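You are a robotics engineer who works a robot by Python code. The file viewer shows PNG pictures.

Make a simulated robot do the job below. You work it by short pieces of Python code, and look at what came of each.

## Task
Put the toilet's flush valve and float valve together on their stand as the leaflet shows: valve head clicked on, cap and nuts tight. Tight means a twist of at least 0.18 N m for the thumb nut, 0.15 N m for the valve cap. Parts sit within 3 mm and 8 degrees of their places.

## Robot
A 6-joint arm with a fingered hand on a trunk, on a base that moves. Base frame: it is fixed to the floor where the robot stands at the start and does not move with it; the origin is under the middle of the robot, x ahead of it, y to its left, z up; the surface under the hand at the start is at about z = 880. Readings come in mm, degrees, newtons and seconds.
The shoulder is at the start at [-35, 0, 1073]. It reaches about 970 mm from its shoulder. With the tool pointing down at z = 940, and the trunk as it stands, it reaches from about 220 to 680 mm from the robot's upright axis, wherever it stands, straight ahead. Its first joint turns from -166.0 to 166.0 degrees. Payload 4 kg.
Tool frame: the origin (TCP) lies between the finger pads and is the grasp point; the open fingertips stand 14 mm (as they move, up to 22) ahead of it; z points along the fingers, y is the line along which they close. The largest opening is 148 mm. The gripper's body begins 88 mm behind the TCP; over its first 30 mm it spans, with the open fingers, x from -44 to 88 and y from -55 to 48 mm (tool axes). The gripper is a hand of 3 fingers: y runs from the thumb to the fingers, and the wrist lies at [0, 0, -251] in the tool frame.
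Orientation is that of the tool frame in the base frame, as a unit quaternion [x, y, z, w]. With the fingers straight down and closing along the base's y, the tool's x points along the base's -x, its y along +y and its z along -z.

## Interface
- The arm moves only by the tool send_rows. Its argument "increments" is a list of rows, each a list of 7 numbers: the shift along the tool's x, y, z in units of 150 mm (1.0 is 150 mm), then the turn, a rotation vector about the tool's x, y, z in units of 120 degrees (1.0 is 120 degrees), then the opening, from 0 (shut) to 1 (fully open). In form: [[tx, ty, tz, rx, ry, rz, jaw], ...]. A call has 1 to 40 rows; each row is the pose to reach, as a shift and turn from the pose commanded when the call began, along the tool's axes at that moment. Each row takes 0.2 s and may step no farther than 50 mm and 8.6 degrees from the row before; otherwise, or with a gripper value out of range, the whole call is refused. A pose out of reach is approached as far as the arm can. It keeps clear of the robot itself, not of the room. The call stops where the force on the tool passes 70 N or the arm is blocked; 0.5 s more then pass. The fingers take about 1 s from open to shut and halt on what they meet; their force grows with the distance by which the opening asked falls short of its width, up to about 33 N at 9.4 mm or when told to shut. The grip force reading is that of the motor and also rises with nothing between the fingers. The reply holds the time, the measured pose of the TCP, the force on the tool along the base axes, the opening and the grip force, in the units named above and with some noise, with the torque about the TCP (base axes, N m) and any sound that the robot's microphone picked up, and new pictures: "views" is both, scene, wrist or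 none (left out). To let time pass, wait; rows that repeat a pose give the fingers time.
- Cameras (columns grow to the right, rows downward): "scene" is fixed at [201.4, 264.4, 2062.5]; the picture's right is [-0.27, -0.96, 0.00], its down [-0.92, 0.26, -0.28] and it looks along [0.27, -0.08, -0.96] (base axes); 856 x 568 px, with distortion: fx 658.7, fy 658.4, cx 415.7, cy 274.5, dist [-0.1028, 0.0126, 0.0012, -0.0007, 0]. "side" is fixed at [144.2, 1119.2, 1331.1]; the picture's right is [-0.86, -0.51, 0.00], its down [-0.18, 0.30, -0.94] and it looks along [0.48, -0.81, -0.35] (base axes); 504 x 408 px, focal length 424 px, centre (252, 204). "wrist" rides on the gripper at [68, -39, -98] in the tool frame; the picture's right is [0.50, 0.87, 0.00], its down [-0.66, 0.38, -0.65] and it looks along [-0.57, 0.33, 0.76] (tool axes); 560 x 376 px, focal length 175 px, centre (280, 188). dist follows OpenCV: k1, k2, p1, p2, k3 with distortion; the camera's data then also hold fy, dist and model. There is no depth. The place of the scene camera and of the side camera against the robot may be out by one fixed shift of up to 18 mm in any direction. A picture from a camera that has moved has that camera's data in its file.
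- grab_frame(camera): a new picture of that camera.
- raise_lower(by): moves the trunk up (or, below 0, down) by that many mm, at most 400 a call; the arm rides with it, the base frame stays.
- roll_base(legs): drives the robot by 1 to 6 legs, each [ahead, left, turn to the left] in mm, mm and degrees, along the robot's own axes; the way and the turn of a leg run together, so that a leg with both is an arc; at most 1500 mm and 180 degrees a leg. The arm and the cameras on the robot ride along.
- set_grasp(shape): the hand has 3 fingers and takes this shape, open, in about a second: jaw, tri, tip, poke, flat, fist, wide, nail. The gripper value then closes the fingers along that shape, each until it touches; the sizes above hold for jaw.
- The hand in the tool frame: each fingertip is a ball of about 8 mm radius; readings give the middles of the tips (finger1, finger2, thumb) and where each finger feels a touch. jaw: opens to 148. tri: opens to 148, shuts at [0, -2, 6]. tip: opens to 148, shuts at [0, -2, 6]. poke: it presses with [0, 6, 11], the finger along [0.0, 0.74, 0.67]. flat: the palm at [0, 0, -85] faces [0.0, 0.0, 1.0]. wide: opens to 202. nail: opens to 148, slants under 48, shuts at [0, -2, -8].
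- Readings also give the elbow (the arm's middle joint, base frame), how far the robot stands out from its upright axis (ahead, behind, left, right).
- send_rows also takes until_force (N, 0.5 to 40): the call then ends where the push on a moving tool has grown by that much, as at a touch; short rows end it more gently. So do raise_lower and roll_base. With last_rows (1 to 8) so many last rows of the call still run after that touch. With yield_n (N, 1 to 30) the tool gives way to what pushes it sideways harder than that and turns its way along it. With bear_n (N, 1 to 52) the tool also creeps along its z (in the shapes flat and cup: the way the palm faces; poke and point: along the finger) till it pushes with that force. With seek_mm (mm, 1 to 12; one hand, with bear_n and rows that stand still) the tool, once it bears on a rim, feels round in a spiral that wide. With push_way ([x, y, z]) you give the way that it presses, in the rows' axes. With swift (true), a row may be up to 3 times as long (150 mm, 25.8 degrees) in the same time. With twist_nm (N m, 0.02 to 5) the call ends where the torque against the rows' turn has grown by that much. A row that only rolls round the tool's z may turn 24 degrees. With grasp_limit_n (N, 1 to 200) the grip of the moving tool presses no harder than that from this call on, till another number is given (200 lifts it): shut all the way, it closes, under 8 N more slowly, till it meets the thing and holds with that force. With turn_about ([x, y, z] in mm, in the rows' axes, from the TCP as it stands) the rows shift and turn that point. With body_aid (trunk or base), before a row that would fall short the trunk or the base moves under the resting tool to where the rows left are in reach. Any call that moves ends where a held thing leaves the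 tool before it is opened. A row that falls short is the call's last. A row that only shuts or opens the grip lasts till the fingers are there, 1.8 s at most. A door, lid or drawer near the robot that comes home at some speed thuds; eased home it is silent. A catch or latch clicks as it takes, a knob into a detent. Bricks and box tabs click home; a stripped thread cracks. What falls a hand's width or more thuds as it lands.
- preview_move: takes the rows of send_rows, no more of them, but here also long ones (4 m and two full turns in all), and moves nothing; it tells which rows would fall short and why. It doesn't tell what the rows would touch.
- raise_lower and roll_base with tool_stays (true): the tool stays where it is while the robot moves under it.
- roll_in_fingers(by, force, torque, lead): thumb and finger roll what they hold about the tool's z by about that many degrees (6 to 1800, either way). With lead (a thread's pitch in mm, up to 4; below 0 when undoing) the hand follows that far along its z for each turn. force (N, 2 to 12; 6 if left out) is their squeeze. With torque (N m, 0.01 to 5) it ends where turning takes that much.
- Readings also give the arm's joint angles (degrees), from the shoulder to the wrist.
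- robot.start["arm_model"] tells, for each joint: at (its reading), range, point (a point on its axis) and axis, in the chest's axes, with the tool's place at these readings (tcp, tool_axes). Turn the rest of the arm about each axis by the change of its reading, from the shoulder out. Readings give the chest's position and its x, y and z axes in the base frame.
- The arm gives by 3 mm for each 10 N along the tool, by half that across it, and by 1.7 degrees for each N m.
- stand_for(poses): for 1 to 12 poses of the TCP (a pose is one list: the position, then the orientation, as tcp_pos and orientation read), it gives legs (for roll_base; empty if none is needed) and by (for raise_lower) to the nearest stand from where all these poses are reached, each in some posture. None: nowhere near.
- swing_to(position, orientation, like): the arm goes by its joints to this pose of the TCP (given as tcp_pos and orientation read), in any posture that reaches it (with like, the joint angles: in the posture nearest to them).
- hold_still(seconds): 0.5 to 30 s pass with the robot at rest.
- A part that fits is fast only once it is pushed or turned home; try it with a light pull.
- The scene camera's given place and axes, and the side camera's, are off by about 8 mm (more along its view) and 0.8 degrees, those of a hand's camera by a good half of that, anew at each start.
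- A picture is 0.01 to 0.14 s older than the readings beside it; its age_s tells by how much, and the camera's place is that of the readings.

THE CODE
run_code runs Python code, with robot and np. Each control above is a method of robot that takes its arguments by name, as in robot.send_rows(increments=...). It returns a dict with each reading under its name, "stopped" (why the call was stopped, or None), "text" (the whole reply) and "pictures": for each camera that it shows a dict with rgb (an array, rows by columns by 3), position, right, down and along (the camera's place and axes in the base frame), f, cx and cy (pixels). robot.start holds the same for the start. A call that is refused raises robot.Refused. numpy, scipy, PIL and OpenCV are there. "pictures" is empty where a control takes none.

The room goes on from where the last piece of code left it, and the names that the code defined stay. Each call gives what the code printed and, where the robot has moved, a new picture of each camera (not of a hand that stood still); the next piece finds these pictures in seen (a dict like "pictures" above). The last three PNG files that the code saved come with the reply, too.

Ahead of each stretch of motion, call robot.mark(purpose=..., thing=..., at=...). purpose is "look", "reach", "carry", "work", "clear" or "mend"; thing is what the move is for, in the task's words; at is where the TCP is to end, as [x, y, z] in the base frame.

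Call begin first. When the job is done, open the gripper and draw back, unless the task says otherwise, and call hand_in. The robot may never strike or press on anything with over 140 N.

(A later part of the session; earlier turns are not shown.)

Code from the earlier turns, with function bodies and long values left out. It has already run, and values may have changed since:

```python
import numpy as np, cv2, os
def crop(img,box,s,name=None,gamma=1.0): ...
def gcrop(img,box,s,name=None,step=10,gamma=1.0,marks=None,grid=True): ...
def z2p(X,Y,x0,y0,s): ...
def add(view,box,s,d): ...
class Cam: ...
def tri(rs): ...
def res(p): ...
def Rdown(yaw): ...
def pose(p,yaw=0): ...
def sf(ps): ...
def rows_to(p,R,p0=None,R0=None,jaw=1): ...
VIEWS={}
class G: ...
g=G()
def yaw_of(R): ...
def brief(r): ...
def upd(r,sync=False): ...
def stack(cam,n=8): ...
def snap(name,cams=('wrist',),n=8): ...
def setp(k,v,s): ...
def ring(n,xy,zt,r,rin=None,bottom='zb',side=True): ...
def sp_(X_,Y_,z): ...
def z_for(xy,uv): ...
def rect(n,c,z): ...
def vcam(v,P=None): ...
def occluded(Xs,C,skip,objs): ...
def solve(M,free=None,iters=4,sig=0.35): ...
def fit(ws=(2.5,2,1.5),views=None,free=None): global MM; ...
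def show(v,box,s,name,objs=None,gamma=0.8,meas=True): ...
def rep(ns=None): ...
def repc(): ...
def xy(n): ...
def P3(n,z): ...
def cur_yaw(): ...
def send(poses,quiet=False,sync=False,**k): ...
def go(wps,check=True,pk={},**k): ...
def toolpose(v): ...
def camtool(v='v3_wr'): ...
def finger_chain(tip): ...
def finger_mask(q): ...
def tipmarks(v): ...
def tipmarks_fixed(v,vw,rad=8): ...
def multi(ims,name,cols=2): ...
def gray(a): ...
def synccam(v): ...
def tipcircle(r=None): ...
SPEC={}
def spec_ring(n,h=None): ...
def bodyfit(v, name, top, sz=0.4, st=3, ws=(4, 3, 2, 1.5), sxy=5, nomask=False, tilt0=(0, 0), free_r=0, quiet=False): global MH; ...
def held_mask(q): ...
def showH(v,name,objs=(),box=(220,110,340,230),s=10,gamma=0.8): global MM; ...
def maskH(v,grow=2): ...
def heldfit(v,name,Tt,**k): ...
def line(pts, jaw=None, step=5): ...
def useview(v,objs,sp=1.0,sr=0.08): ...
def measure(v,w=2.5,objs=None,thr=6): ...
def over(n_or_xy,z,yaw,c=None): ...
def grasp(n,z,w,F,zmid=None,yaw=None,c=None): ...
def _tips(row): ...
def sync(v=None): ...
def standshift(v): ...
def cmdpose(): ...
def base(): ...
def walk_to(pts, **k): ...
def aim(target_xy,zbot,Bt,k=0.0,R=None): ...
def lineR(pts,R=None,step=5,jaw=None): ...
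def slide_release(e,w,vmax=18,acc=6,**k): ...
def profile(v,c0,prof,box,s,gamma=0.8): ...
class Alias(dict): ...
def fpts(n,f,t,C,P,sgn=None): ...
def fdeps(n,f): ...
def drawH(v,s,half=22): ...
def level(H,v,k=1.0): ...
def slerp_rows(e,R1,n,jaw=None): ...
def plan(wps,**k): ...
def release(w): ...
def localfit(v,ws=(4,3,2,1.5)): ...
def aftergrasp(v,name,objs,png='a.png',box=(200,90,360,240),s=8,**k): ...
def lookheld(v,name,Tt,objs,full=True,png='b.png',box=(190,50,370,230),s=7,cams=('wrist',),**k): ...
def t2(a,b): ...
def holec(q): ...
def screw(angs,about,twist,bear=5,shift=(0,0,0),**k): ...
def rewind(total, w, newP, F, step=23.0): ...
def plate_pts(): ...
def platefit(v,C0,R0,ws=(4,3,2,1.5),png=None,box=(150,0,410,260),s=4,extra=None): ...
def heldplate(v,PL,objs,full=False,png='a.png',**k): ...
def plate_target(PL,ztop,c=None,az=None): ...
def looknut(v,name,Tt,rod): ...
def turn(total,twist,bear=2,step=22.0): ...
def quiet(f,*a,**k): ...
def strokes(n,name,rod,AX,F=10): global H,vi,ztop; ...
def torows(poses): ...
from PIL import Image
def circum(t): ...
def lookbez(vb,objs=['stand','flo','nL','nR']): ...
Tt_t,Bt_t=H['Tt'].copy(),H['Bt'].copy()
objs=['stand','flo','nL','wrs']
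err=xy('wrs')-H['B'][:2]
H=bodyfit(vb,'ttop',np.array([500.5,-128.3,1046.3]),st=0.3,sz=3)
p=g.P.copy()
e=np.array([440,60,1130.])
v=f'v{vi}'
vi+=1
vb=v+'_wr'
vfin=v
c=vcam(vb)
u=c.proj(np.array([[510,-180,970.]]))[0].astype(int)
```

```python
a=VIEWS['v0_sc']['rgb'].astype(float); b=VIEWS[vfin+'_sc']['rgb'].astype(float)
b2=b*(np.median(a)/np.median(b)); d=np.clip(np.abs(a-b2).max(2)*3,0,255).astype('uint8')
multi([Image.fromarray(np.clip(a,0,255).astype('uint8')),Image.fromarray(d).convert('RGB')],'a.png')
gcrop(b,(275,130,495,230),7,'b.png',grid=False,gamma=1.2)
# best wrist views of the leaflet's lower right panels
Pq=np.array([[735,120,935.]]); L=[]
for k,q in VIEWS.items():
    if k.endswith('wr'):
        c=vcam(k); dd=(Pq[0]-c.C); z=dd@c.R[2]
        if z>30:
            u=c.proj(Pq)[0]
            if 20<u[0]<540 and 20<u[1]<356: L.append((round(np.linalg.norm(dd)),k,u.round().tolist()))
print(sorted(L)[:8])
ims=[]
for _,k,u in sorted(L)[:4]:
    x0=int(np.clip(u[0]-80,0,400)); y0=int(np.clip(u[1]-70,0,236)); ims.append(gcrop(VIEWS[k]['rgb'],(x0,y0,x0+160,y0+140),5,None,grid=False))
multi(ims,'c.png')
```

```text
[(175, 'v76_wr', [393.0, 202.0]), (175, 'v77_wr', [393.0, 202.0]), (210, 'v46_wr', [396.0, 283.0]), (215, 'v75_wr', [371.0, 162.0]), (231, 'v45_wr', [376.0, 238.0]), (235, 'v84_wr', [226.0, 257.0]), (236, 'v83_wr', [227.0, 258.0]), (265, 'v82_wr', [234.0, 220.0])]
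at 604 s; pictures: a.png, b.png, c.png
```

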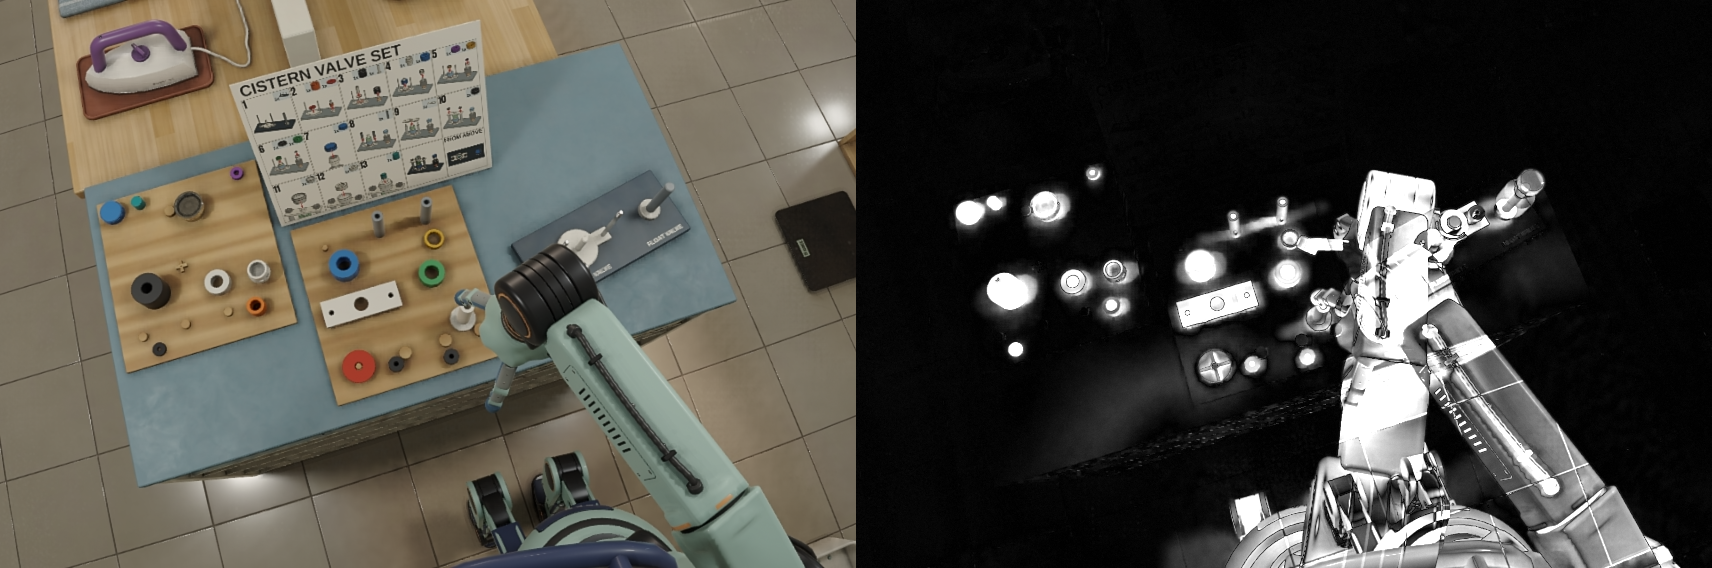

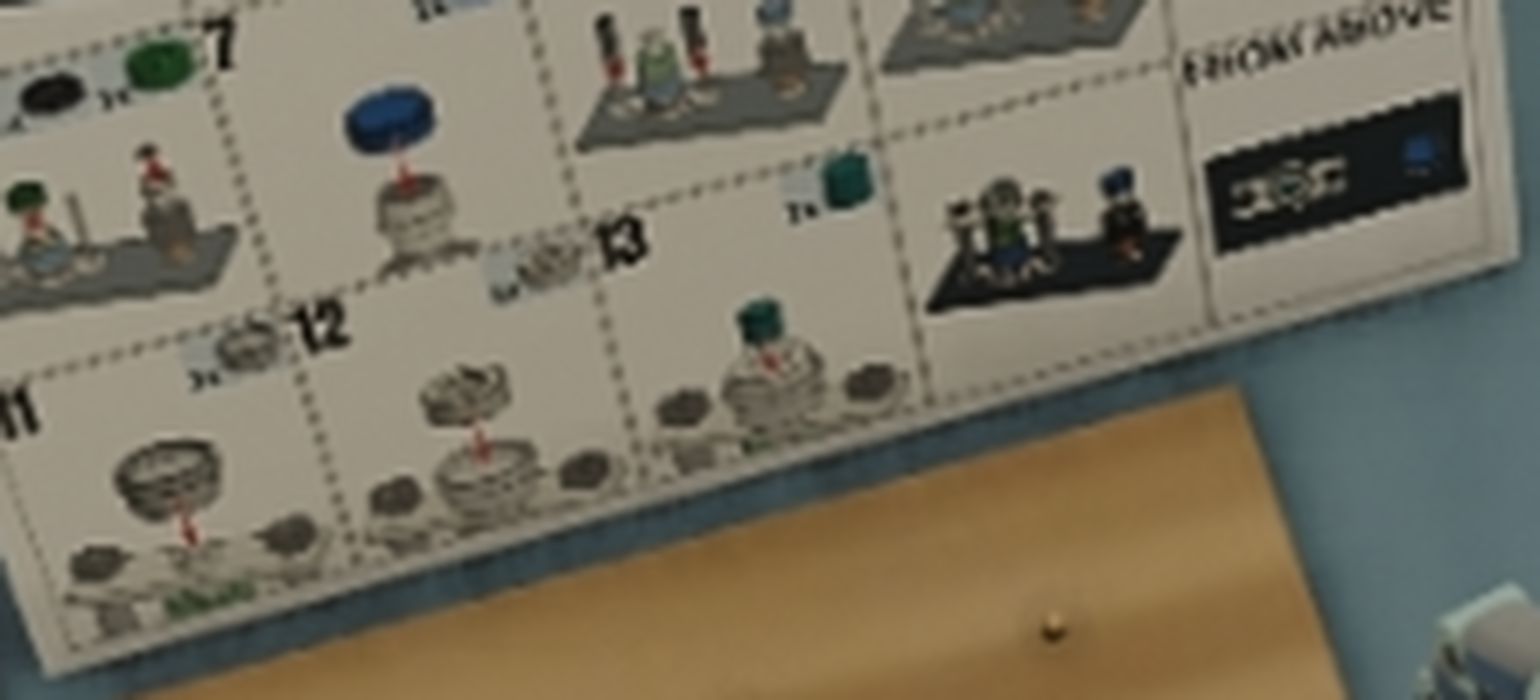

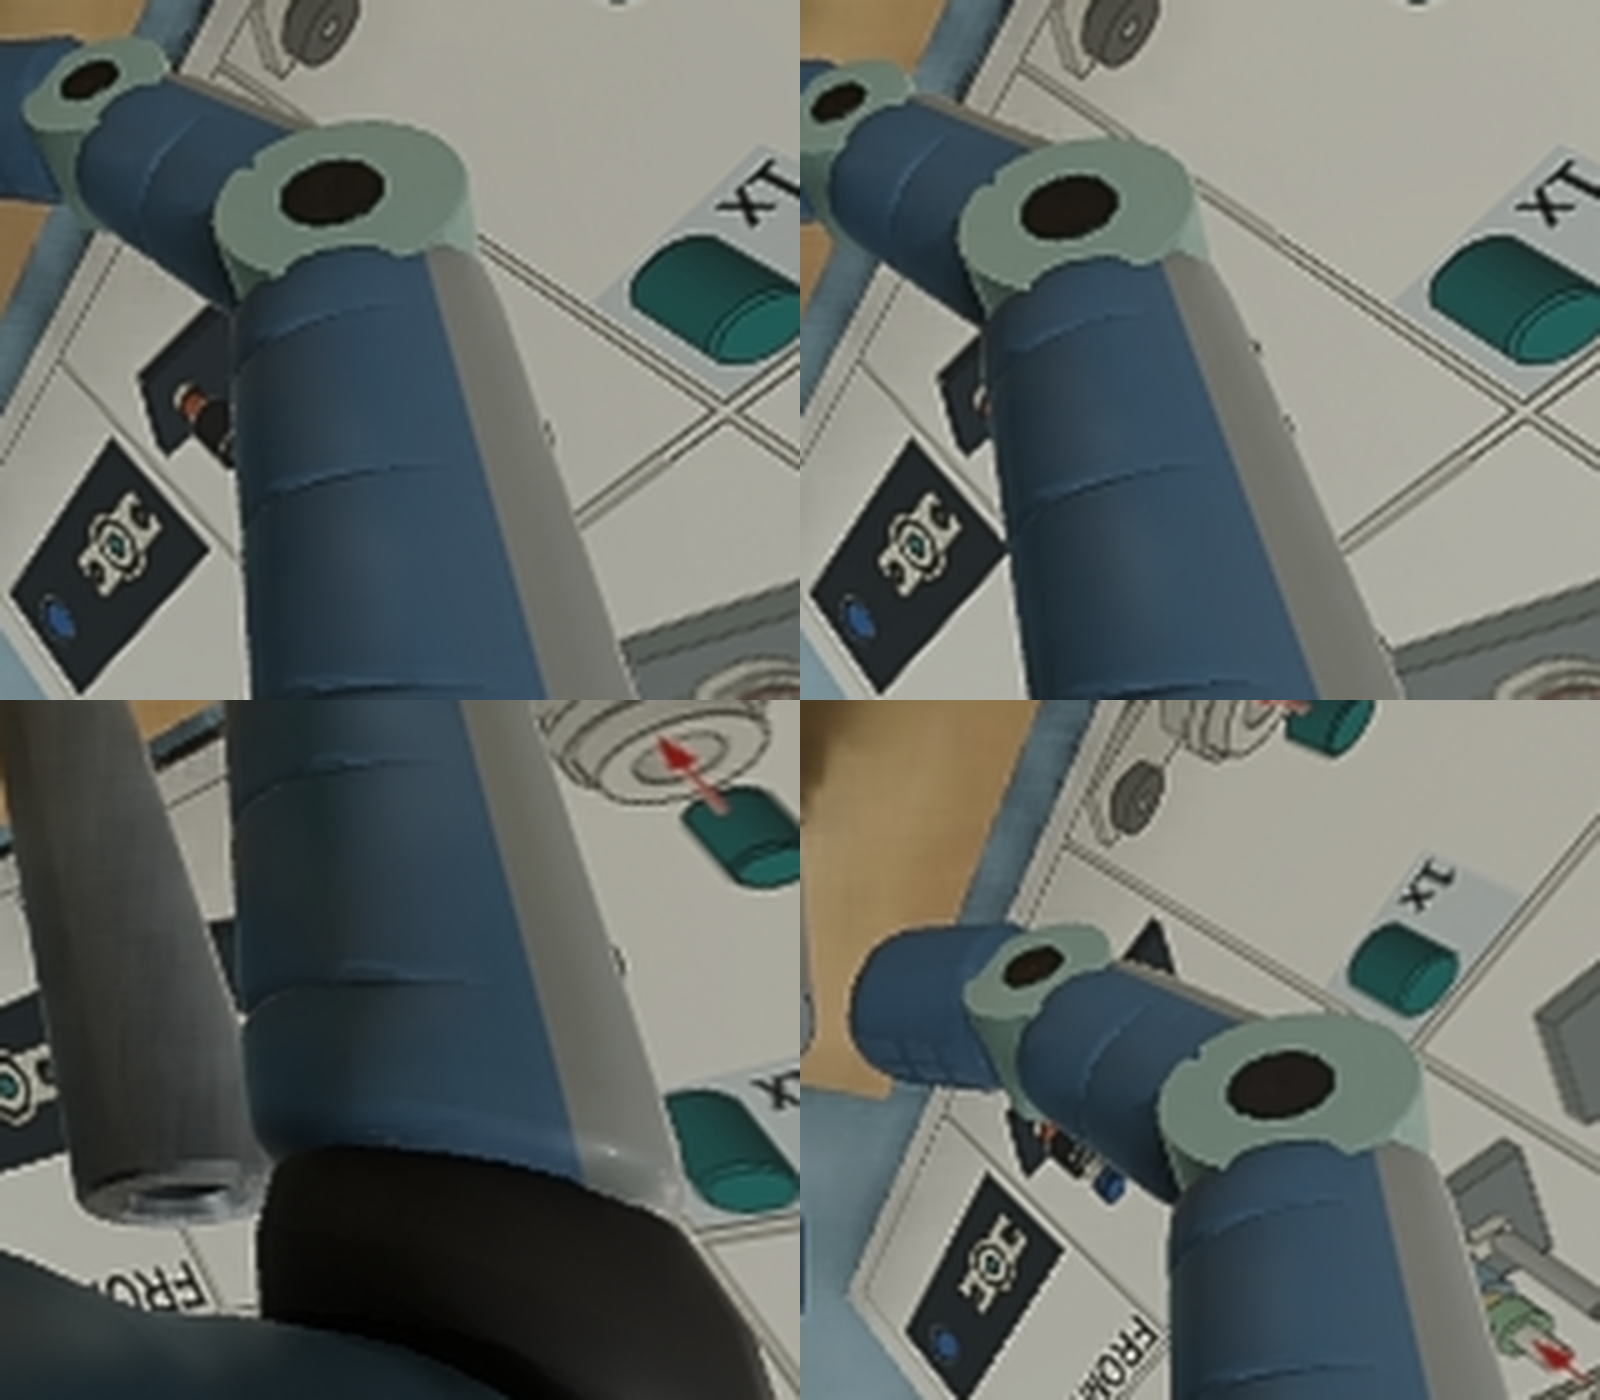

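Request:
hand_in()

```text
Handed in.
```

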